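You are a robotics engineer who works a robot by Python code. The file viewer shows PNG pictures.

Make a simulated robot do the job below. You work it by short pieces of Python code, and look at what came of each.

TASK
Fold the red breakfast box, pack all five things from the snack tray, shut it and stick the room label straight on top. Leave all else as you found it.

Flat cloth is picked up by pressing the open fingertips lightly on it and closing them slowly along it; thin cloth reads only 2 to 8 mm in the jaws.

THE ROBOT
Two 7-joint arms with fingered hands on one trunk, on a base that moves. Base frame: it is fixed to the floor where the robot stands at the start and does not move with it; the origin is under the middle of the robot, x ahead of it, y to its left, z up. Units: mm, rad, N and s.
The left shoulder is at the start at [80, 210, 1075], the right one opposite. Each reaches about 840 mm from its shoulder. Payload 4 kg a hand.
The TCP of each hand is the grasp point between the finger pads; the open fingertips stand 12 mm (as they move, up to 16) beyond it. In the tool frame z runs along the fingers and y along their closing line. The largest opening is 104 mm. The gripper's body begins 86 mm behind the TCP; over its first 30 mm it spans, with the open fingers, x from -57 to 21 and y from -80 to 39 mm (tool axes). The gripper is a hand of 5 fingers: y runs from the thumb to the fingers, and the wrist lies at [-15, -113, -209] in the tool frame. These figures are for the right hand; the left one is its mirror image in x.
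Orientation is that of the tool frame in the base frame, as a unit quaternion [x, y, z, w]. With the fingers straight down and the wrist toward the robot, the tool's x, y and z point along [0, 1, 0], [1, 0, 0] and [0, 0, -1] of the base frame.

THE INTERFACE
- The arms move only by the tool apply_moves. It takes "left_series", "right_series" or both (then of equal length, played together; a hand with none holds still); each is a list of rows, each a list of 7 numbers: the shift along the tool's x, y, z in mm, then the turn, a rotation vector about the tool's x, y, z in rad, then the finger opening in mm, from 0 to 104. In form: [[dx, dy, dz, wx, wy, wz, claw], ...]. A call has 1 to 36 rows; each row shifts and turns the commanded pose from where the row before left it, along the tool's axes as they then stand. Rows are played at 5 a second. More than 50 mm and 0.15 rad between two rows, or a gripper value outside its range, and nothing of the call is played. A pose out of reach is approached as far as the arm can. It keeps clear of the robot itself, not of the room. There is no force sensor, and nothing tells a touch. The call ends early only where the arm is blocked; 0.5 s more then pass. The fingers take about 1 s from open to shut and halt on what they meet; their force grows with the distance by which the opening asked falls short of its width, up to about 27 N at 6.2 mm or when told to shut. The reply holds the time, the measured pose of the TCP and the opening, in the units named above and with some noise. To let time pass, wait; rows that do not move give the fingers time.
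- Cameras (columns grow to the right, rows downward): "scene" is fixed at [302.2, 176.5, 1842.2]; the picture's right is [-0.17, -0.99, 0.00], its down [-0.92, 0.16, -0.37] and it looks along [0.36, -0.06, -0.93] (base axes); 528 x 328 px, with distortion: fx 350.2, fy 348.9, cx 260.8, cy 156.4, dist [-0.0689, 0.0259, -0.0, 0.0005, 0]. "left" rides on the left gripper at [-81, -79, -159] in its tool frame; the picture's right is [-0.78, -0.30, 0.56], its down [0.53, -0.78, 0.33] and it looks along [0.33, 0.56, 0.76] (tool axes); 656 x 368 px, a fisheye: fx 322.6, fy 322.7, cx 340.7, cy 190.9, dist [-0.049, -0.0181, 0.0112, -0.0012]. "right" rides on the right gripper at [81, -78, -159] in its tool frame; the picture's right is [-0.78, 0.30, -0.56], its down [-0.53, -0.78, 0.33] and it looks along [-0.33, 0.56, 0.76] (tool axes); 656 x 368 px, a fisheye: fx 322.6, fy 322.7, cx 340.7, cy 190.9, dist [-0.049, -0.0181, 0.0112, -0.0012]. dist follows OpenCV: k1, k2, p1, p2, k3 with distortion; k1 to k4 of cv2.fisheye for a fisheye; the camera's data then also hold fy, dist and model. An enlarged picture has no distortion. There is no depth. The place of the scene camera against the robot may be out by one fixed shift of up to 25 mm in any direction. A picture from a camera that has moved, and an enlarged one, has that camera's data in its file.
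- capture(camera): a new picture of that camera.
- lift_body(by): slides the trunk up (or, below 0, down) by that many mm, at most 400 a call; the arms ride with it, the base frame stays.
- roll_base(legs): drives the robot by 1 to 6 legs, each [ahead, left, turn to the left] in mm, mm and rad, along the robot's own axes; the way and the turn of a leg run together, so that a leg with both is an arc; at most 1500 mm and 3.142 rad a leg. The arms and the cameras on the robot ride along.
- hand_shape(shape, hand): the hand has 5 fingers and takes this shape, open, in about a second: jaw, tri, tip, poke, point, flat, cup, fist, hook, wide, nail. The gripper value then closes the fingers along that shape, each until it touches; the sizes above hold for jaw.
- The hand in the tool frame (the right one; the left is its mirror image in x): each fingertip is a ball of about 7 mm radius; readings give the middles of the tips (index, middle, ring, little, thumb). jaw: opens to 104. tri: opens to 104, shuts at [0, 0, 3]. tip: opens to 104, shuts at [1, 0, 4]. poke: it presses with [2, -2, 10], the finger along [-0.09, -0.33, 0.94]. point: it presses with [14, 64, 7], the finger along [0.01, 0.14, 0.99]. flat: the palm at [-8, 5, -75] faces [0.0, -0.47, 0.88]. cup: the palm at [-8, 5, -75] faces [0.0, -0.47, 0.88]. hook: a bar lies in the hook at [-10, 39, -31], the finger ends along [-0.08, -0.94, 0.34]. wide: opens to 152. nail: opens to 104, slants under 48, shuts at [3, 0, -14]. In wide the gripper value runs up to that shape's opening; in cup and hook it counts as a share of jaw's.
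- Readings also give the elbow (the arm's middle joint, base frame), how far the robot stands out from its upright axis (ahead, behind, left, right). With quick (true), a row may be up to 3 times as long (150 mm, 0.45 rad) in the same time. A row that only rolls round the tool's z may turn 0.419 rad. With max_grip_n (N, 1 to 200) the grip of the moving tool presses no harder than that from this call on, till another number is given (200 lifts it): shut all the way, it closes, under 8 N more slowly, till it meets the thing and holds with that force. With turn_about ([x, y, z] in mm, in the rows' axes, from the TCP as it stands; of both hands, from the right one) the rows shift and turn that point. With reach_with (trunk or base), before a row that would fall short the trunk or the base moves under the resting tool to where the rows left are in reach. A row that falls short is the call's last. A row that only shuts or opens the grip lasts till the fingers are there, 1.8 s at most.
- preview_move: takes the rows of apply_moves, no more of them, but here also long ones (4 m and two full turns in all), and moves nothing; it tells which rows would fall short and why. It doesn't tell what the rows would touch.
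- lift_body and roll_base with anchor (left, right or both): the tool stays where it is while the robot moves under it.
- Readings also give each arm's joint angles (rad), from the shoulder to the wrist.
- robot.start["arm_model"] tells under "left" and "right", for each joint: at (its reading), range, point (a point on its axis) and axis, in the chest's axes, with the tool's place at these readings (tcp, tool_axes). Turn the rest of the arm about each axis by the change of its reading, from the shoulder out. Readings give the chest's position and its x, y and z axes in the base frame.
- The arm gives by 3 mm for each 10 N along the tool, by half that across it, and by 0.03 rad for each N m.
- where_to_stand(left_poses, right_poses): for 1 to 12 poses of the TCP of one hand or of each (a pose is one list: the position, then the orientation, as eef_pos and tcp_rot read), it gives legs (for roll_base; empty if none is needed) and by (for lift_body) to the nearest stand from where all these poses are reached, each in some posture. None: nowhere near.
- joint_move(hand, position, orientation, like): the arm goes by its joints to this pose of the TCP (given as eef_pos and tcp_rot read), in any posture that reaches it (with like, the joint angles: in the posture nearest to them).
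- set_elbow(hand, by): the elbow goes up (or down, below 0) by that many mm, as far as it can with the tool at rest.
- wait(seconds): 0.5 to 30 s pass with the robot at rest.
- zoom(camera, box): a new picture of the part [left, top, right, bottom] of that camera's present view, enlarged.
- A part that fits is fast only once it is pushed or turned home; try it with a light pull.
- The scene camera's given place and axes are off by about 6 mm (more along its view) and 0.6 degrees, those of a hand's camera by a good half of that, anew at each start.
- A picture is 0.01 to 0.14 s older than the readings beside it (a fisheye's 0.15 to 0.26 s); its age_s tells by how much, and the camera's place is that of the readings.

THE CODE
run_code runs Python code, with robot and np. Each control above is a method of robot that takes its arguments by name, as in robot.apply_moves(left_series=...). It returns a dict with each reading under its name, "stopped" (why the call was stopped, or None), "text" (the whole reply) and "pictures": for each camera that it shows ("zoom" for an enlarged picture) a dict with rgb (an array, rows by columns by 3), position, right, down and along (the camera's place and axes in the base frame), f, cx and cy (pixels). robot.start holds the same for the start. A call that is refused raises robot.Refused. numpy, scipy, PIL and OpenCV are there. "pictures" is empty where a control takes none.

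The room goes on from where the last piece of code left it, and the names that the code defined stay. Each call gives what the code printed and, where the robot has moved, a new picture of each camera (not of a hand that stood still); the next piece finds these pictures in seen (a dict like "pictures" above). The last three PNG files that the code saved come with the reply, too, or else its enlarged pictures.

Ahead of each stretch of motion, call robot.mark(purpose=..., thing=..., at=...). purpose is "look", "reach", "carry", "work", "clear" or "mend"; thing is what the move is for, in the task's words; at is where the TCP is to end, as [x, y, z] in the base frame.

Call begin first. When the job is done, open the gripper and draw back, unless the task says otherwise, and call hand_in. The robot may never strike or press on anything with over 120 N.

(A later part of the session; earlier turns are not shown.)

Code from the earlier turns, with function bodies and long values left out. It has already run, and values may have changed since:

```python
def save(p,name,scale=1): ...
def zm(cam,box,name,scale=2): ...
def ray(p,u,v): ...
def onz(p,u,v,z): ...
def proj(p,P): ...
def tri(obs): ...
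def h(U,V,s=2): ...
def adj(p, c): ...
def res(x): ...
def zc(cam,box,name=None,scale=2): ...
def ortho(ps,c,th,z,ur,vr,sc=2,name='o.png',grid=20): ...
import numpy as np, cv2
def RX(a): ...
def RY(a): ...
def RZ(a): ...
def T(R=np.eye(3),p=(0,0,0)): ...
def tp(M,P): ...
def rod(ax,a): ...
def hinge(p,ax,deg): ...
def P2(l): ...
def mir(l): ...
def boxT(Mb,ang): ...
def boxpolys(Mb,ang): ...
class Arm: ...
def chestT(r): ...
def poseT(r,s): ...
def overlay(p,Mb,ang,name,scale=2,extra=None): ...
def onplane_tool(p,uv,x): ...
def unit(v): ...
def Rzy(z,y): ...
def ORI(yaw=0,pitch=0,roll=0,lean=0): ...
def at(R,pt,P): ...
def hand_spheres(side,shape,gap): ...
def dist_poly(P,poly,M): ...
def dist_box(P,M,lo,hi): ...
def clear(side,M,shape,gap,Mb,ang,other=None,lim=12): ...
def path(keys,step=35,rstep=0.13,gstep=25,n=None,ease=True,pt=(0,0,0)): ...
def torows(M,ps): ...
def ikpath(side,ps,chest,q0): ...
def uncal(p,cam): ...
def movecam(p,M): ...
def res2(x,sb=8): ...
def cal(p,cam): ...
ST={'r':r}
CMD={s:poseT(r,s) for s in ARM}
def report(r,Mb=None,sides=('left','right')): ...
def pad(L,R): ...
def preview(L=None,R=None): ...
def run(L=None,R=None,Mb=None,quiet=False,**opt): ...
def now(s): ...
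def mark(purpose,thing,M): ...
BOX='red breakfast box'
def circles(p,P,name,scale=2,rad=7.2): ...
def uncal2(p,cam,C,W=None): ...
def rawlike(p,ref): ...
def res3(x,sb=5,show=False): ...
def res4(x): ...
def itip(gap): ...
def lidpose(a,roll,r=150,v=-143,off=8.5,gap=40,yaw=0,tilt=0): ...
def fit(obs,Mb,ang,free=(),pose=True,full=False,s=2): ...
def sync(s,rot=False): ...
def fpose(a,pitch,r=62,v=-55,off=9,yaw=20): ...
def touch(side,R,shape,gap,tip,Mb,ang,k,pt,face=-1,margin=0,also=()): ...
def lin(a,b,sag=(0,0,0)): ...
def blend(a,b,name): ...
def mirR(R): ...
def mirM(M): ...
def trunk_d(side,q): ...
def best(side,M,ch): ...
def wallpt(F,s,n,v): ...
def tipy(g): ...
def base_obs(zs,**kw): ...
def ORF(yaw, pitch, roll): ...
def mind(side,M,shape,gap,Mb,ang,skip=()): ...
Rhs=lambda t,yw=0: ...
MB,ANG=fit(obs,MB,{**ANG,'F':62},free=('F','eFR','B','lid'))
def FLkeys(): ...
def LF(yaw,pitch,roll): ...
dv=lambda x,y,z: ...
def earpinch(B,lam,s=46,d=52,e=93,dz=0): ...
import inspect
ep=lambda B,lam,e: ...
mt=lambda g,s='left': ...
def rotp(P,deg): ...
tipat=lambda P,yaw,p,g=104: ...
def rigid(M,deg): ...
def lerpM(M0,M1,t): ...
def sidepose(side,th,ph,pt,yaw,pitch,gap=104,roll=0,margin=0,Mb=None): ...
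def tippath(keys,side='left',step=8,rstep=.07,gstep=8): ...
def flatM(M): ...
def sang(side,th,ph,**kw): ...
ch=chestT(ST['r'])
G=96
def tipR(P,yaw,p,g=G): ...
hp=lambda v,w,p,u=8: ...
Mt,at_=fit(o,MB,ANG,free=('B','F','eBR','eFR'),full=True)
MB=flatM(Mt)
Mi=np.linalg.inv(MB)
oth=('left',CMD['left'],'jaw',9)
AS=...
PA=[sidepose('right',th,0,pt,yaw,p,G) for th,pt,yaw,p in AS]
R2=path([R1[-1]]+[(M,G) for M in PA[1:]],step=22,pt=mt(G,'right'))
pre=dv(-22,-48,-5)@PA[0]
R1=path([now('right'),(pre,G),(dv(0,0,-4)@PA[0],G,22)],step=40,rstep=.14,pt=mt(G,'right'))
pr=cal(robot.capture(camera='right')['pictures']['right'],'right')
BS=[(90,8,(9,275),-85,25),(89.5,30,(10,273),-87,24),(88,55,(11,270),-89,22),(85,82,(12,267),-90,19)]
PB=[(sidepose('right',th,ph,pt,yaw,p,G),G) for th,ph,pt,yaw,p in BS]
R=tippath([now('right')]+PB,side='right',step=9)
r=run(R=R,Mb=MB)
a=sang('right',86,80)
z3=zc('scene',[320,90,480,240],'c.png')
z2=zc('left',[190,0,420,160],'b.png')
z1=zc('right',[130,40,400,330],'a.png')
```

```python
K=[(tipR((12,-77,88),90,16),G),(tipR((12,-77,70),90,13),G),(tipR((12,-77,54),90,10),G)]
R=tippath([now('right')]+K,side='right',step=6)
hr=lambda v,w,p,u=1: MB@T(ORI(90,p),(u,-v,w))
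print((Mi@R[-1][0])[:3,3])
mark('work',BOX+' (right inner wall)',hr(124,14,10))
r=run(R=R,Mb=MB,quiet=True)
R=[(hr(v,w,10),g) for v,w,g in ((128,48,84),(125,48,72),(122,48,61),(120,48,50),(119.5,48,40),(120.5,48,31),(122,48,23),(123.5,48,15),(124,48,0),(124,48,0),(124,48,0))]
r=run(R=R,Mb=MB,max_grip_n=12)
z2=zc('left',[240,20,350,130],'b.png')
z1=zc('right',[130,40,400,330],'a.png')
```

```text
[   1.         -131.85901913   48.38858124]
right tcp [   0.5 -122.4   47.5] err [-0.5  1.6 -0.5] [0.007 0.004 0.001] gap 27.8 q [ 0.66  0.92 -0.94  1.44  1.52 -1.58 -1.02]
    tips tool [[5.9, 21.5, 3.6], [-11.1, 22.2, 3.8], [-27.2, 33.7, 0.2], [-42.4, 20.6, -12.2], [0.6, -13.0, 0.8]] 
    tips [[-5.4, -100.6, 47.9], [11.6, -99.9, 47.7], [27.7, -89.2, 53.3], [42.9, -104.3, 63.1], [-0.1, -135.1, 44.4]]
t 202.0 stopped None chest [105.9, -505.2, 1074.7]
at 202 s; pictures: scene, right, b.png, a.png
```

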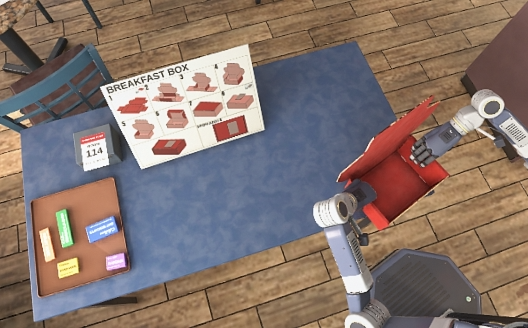

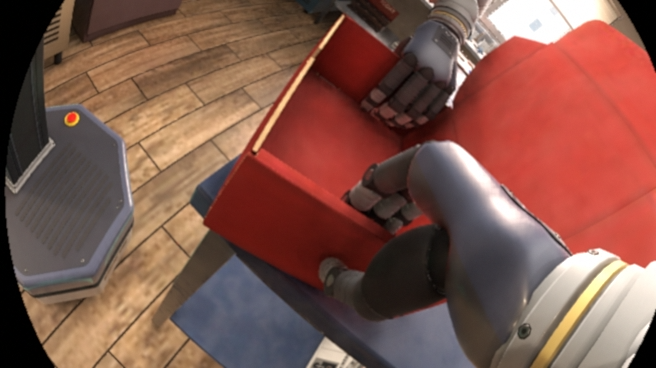

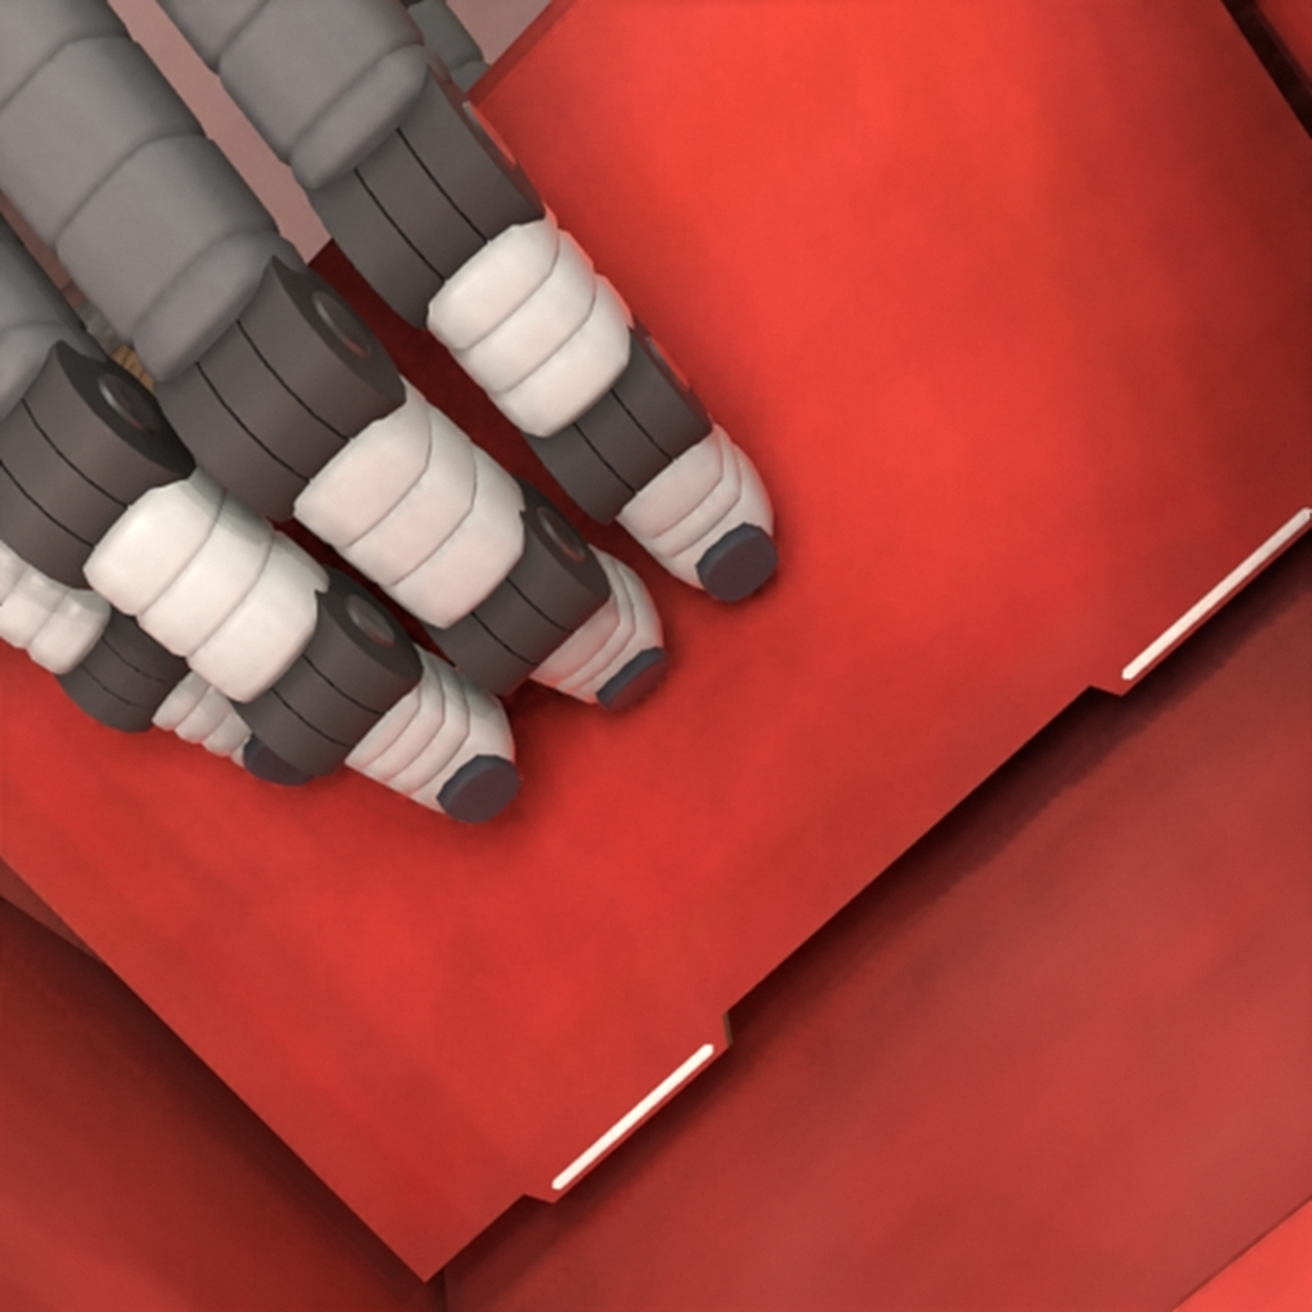

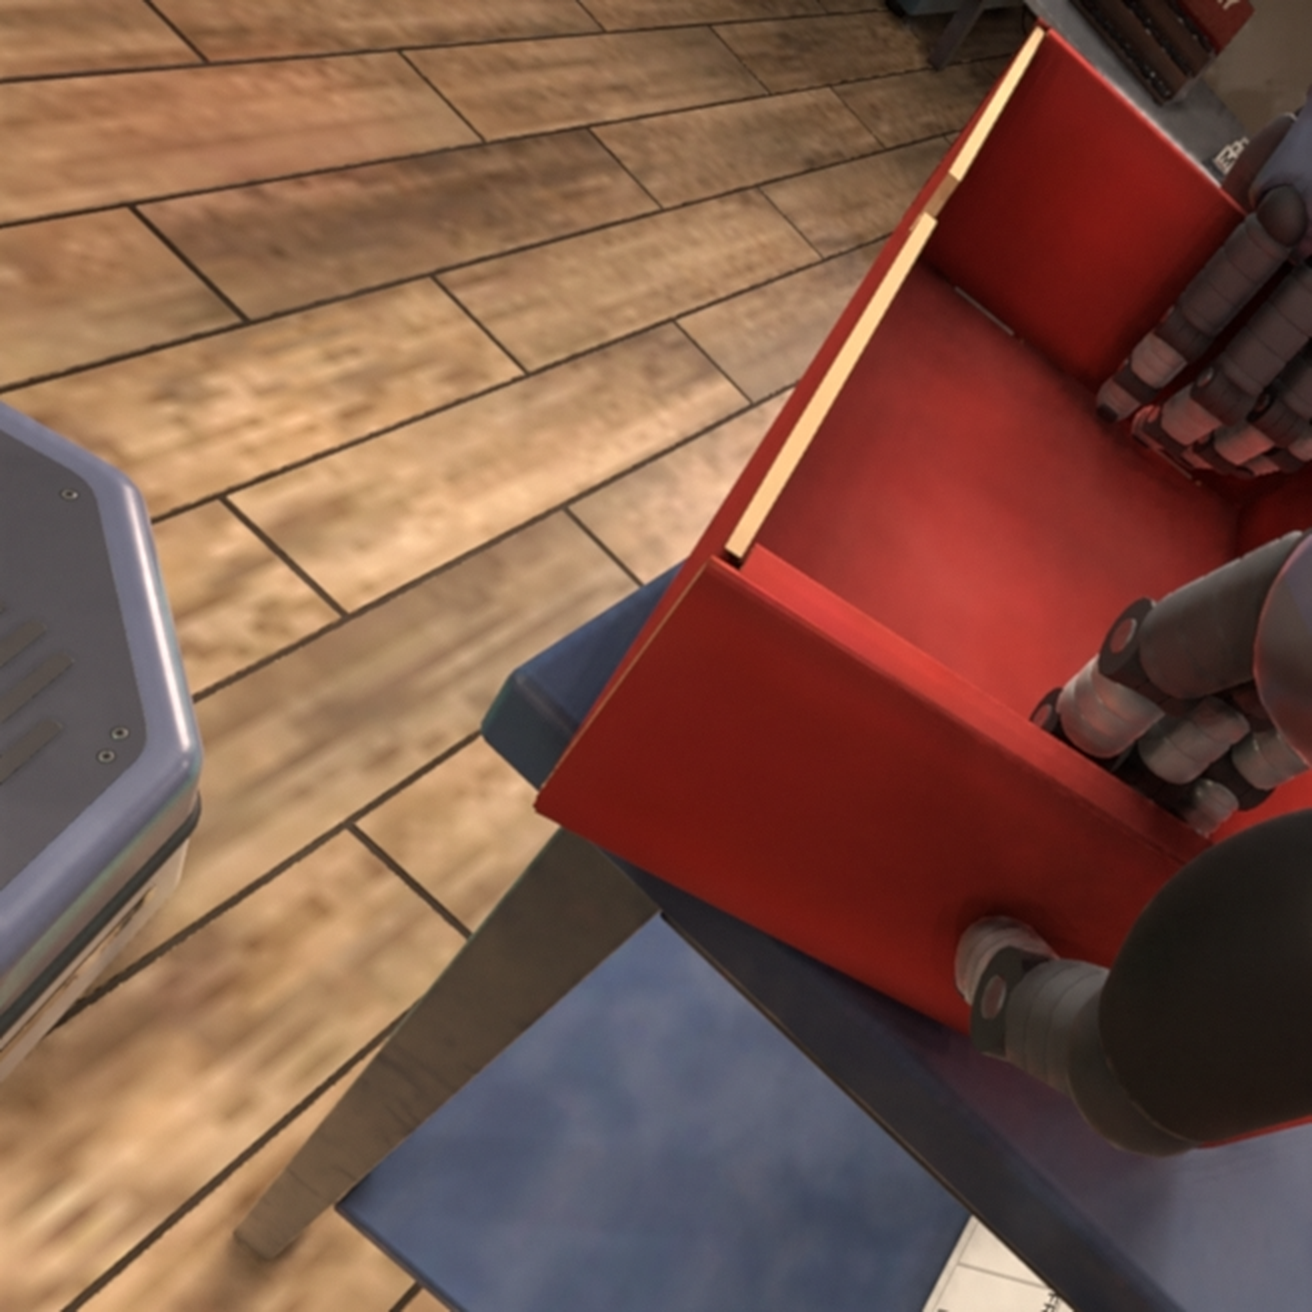

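```python
R=[(hr(124,48.5,12),0),(hr(124,49,14),0),(hr(124.5,49,16),0),(hr(124.5,49,16),0)]
r=run(R=R,Mb=MB,max_grip_n=200)
z2=zc('left',[250,20,380,130],'b.png')
```

```text
right tcp [   1.3 -124.3   50.1] err [0.3 0.2 1.1] [-0.003  0.004 -0.001] gap 20.5 q [ 0.68  0.88 -0.9   1.41  1.58 -1.58 -1.09]
    tips tool [[6.4, 17.0, 3.1], [-10.2, 18.9, 3.6], [-26.6, 21.3, 0.4], [-43.0, 19.6, -11.9], [1.4, -10.5, 0.8]] 
    tips [[-5.1, -107.1, 51.8], [11.5, -105.2, 51.7], [27.9, -103.7, 55.4], [44.3, -108.7, 66.7], [-0.1, -134.2, 46.5]]
t 203.7 stopped None chest [105.9, -505.6, 1074.8]
at 204 s; pictures: scene, right, b.png
```

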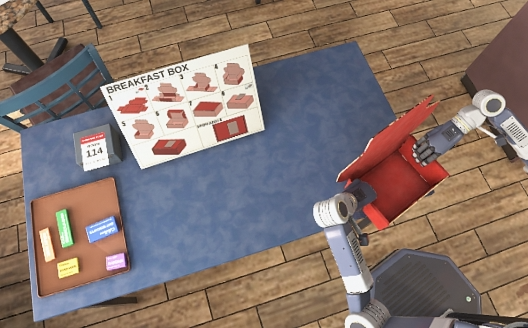

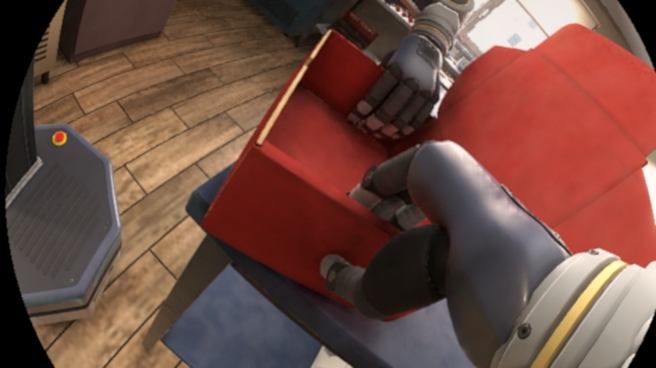

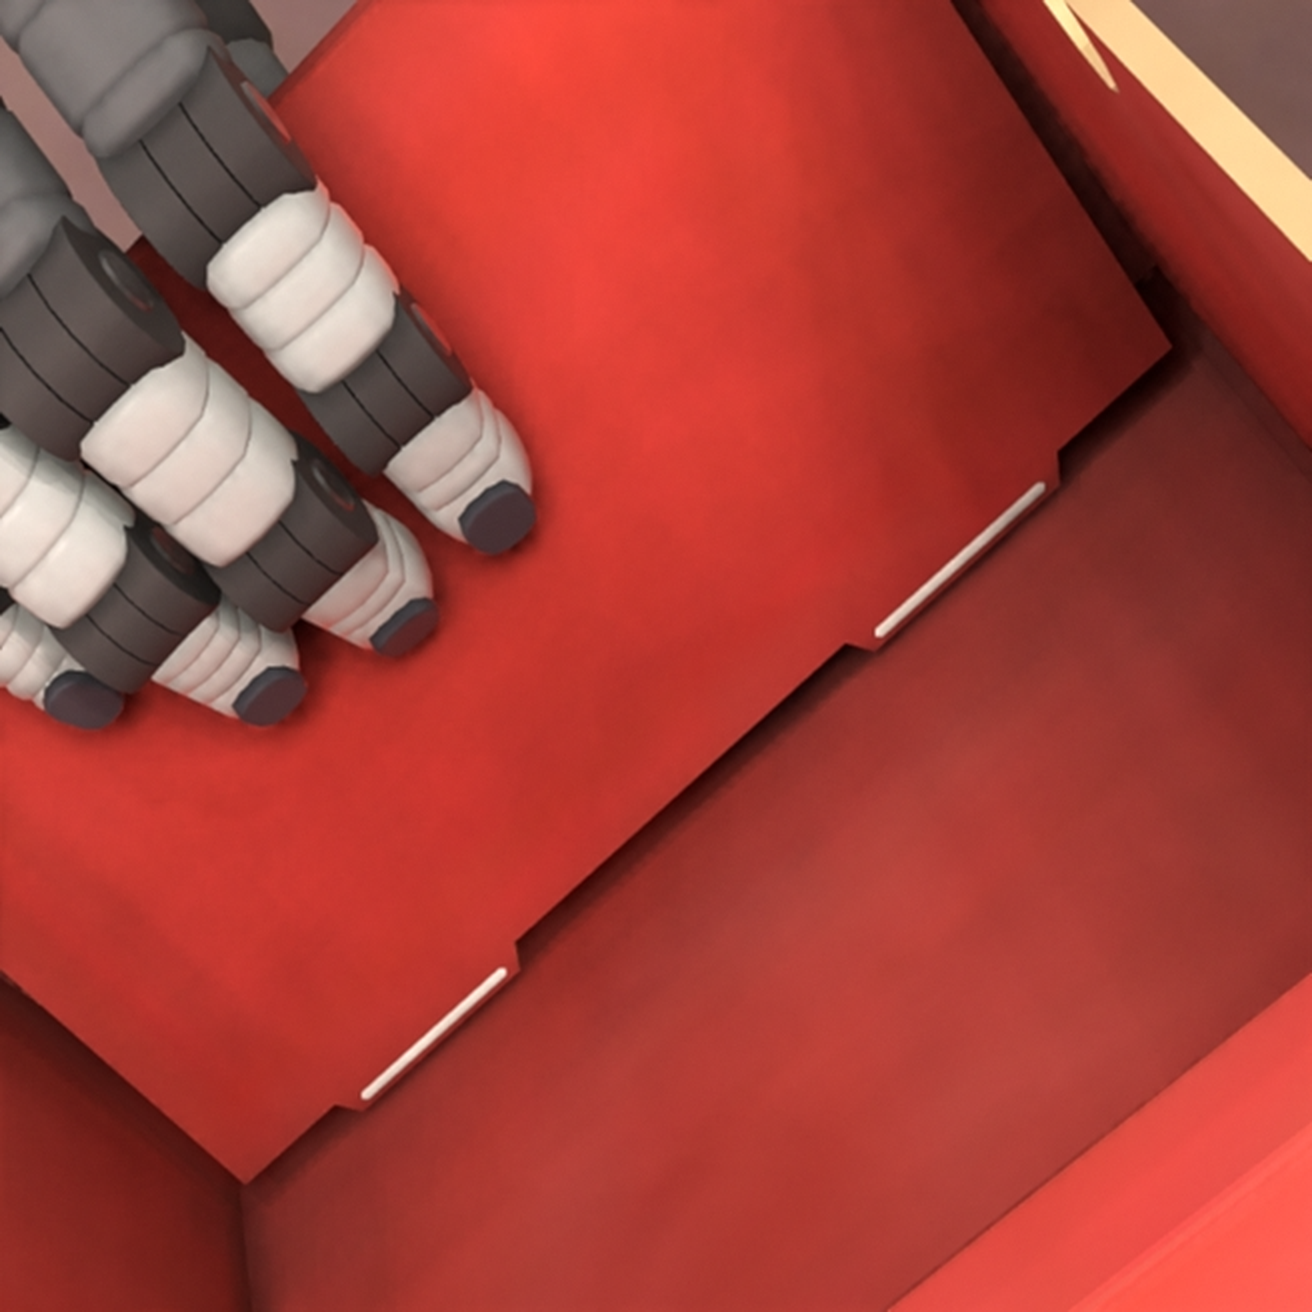

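```python
r=robot.wait(seconds=1.5);ST['r']=r;report(r,MB,['right'])
z2=zc('left',[250,20,380,130],'b.png')
```

```text
right tcp [   1.4 -124.6   50.4] err [ 0.4 -0.1  1.4] [-0.002  0.001  0.001] gap 18.0 q [ 0.68  0.88 -0.9   1.41  1.58 -1.58 -1.09]
    tips tool [[5.6, 15.4, 2.8], [-9.4, 15.9, 3.1], [-26.3, 17.6, -1.7], [-42.8, 18.1, -11.9], [1.8, -8.9, 0.7]] 
    tips [[-4.2, -109.0, 51.9], [10.8, -108.4, 51.8], [27.7, -108.1, 56.8], [44.2, -110.4, 66.7], [-0.4, -133.0, 47.3]]
t 206.2 stopped None chest [105.9, -505.7, 1074.8]
at 206 s; pictures: scene, b.png
```

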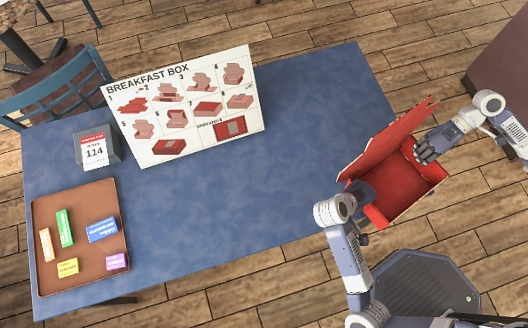

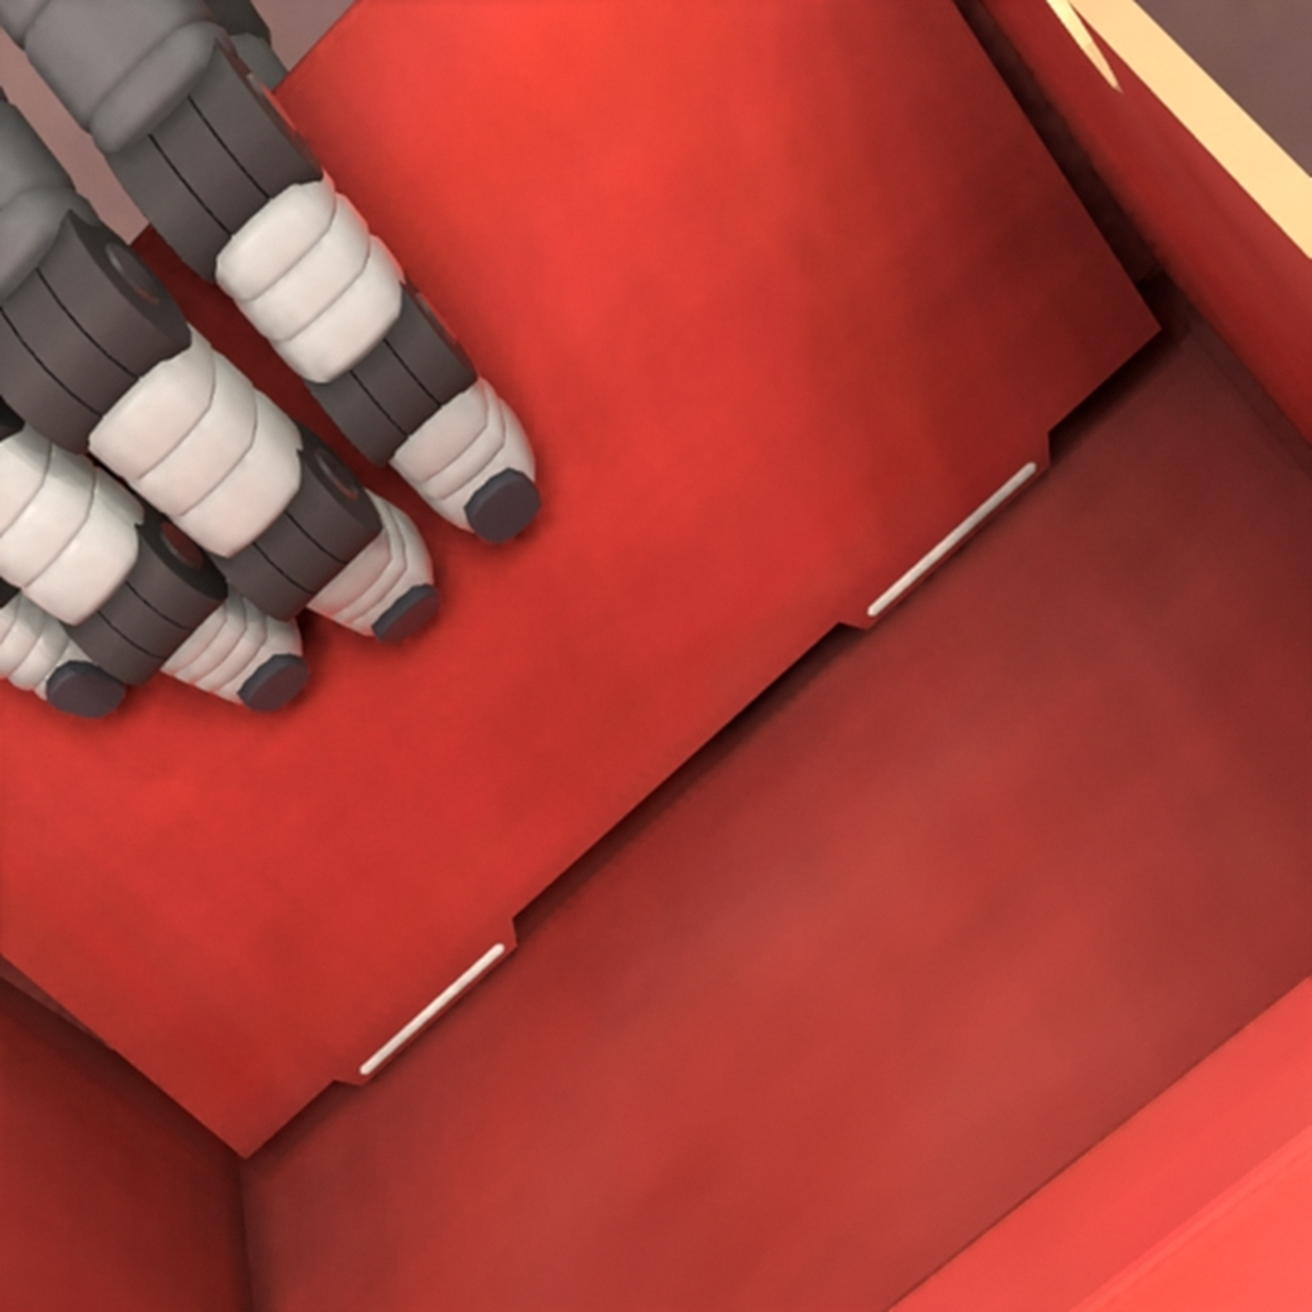

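```python
R=[(hr(124.5,49.5,19),0),(hr(124.5,50,22),0),(hr(124.5,50.5,25),0),(hr(124.5,50.5,25),0),(hr(124.5,50.5,25),0)]
r=run(R=R,Mb=MB)
z2=zc('left',[250,20,380,130],'b.png')
```

```text
right tcp [-1.000e-01 -1.254e+02  5.060e+01] err [-1.1 -0.9  0.1] [-0.013  0.001  0.011] gap 18.0 q [ 0.7   0.82 -0.85  1.36  1.66 -1.59 -1.19]
    tips tool [[6.3, 14.2, 2.9], [-11.2, 14.6, 1.6], [-26.5, 15.4, -0.4], [-42.7, 20.3, -12.3], [1.1, -8.2, 0.1]] 
    tips [[-6.6, -111.4, 53.8], [10.9, -111.4, 55.1], [26.2, -111.3, 57.3], [42.4, -111.5, 70.1], [-1.1, -132.9, 47.1]]
t 207.5 stopped None chest [105.9, -505.5, 1074.7]
at 208 s; pictures: scene, right, b.png
```

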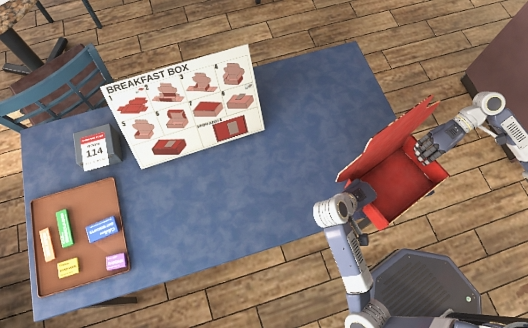

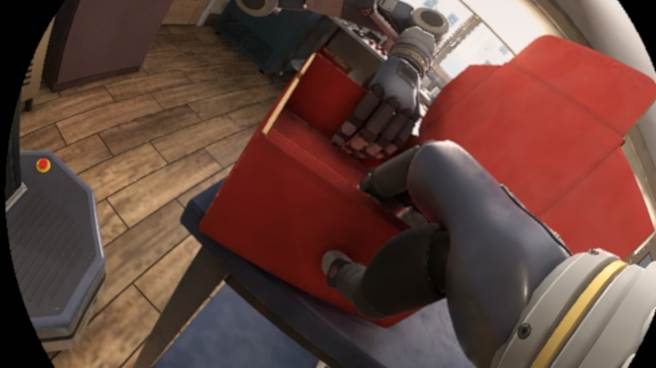

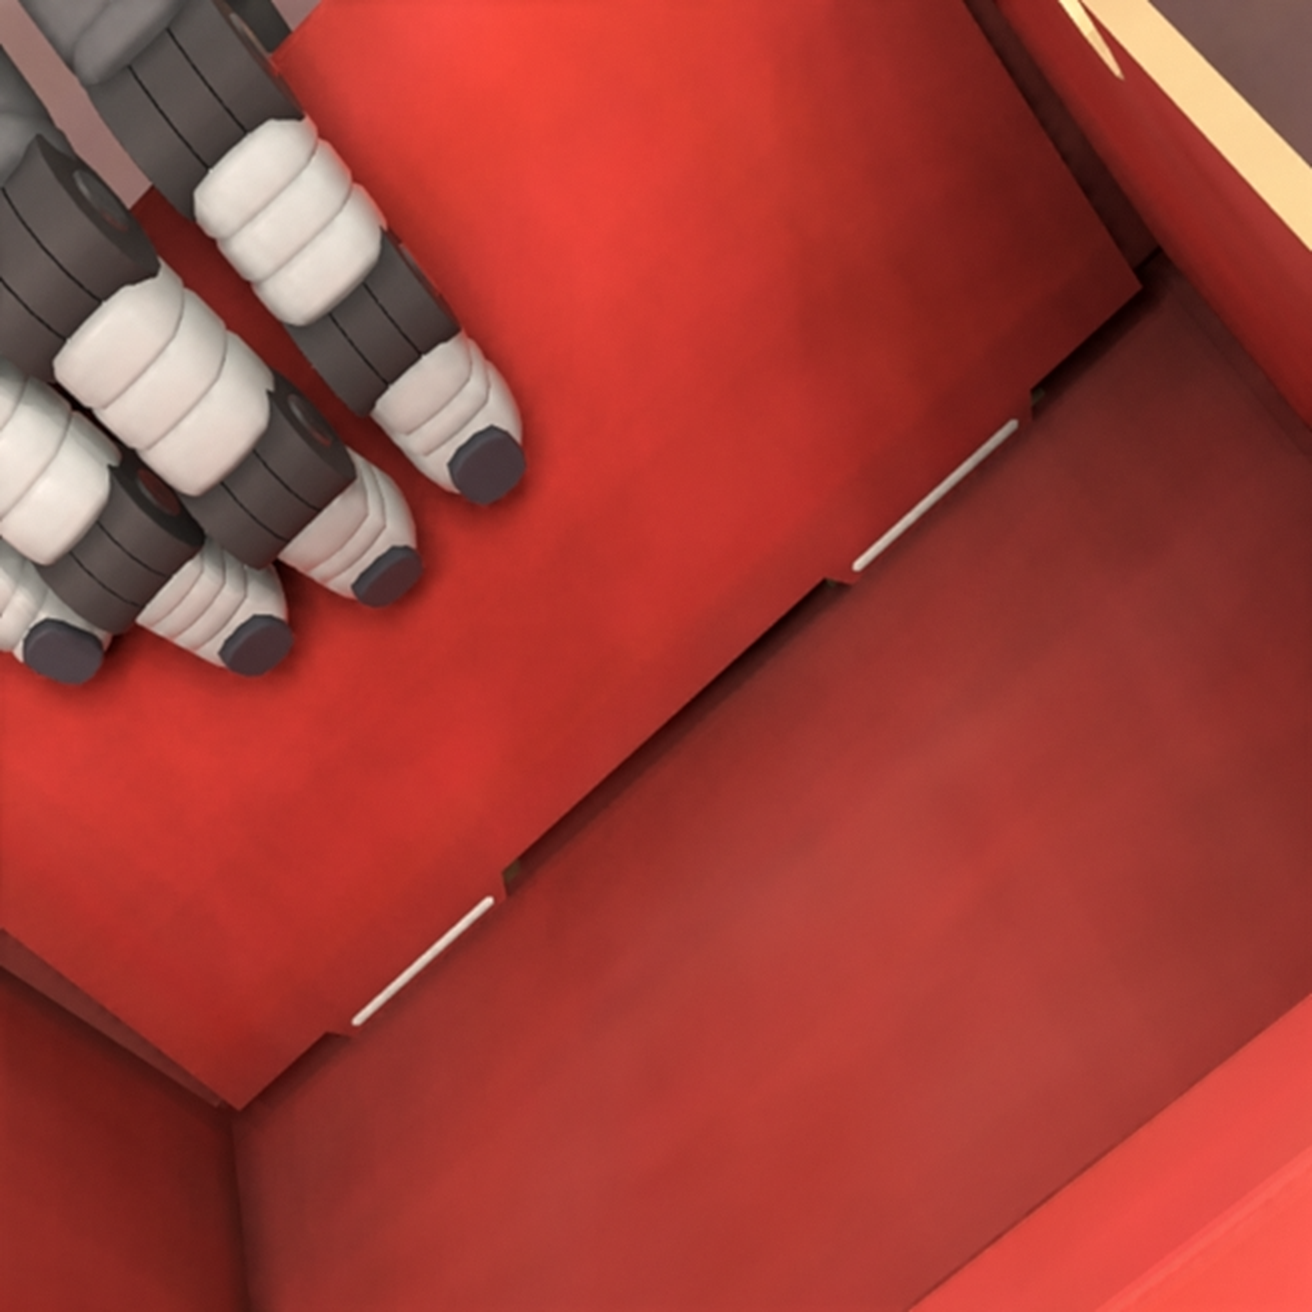

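```python
r=robot.wait(seconds=1.0);ST['r']=r;report(r,MB,['right'])
z2=zc('left',[265,40,375,130],'b.png')
```

```text
right tcp [  -0.2 -125.6   50.6] err [-1.2 -1.1  0.1] [-0.013  0.001  0.011] gap 17.0 q [ 0.7   0.82 -0.85  1.36  1.66 -1.59 -1.19]
    tips tool [[5.9, 12.5, 2.1], [-11.1, 14.4, 2.9], [-26.5, 15.4, -0.4], [-42.7, 20.3, -12.3], [1.1, -8.2, 0.1]] 
    tips [[-6.2, -113.4, 53.8], [10.7, -111.2, 53.9], [26.1, -111.5, 57.3], [42.4, -111.7, 70.1], [-1.2, -133.1, 47.1]]
t 208.5 stopped None chest [105.9, -505.5, 1074.7]
at 209 s; pictures: scene, b.png
```

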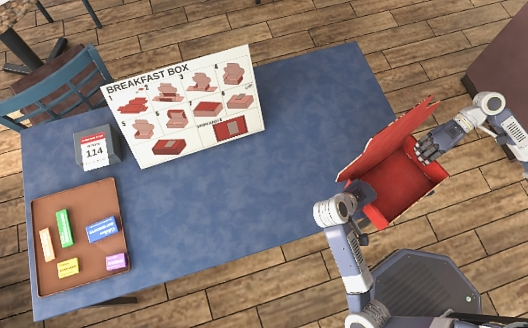

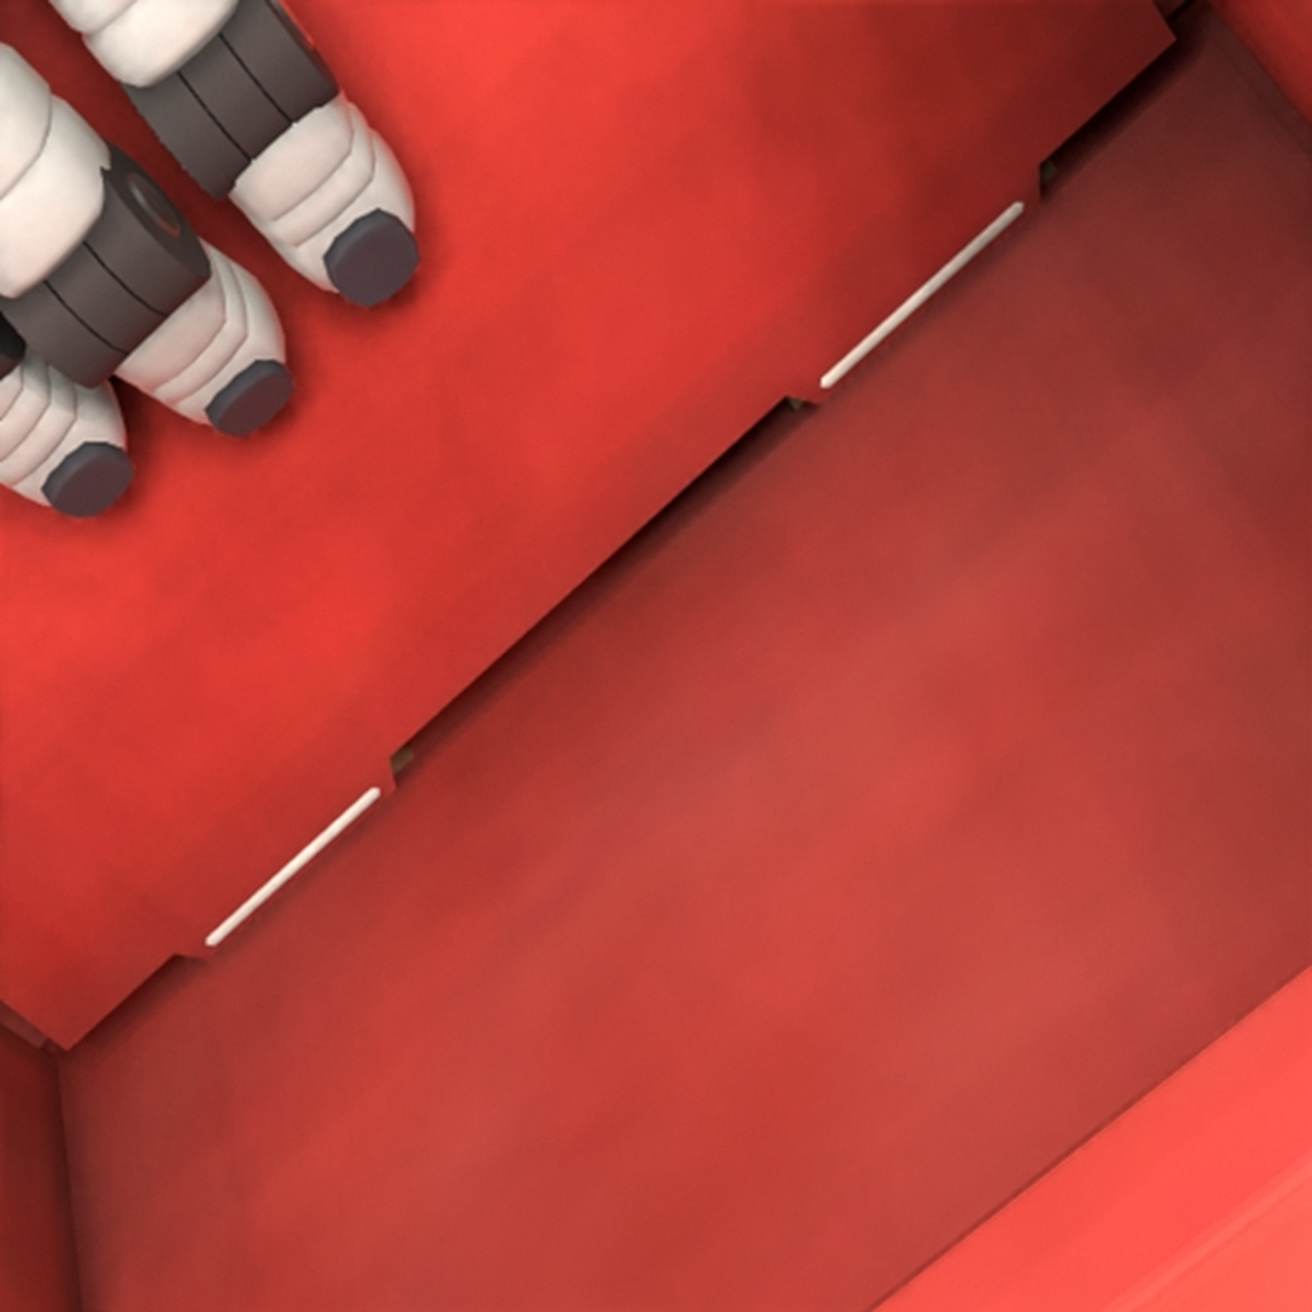

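```python
R=[(hr(124,w,p),0) for w,p in ((48,22),(43,18),(38,14),(33,10),(28,6),(23,3),(20,2))]
r=run(R=R,Mb=MB,max_grip_n=8,quiet=True)
R=[(hr(124,w,p),0) for w,p in ((22,4),(23,7),(23,10),(23,10),(23,10))]
r=run(R=R,Mb=MB,max_grip_n=200)
z2=zc('left',[265,40,375,130],'b.png')
```

```text
right tcp [   2.5 -124.7   24.3] err [ 1.5 -0.7  1.3] [-0.01   0.003  0.009] gap 11.2 q [ 0.66  0.88 -0.96  1.41  1.48 -1.57 -1.08]
    tips tool [[4.6, 10.7, 3.9], [-10.8, 12.0, 2.6], [-28.2, 12.8, -0.7], [-43.1, 14.4, -12.4], [0.0, -6.1, 1.2]] 
    tips [[-2.2, -113.5, 22.2], [13.2, -112.3, 23.7], [30.6, -111.9, 27.0], [45.6, -112.1, 38.8], [2.6, -130.5, 22.1]]
t 211.6 stopped None chest [106.3, -504.3, 1075.5]
at 212 s; pictures: scene, right, b.png
```

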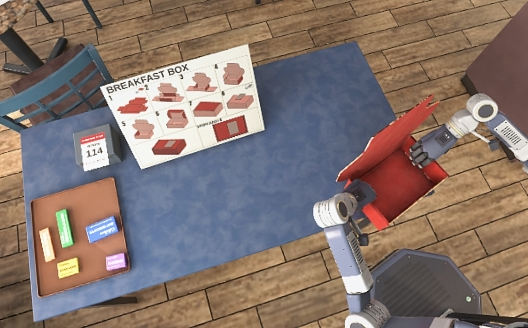

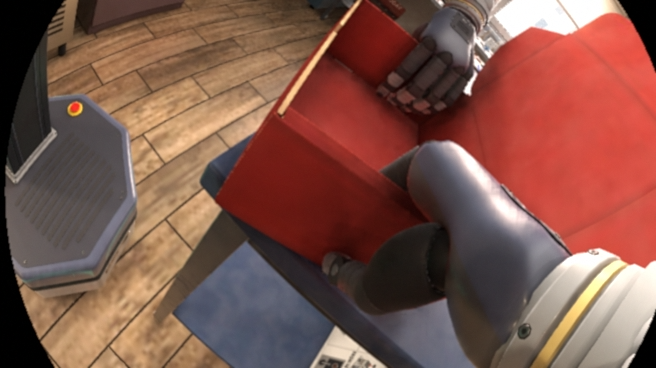

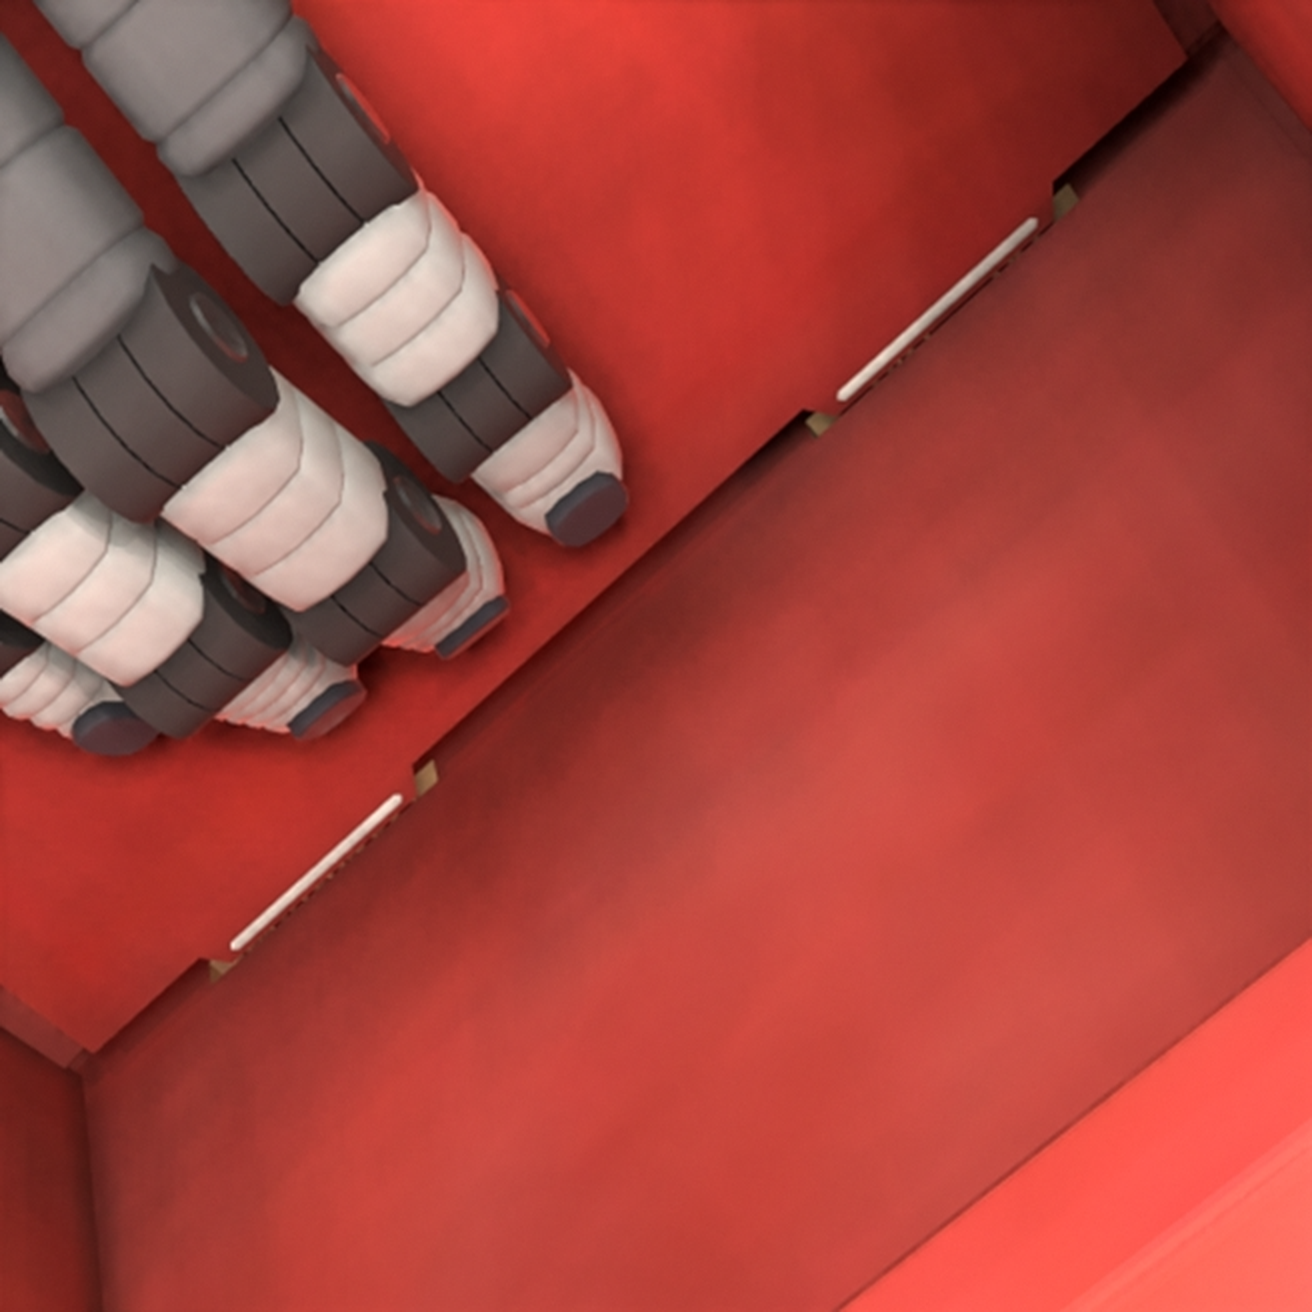

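```python
R=[(hr(124,w,10),0) for w in (21,18,15,12,9,7,5.5,5.5)]
r=run(R=R,Mb=MB,max_grip_n=9)
z2=zc('left',[265,40,375,130],'b.png')
z1=zc('right',[220,40,360,180],'a.png')
```

```text
right tcp [   1.2 -123.8   13.9] err [0.2 0.2 8.4] [-0.004 -0.015  0.007] gap 12.6 q [ 0.67  0.86 -0.96  1.41  1.47 -1.55 -1.12]
    tips tool [[5.5, 12.0, 2.5], [-10.8, 12.0, 2.6], [-27.1, 11.8, -0.5], [-43.1, 14.4, -12.4], [0.5, -8.8, 2.1]] 
    tips [[-4.4, -111.6, 13.4], [11.9, -111.5, 13.5], [28.1, -112.1, 16.8], [43.9, -111.4, 29.2], [0.8, -132.1, 10.3]]
t 213.3 stopped None chest [104.7, -505.3, 1075.6]
at 213 s; pictures: scene, right, b.png, a.png
```

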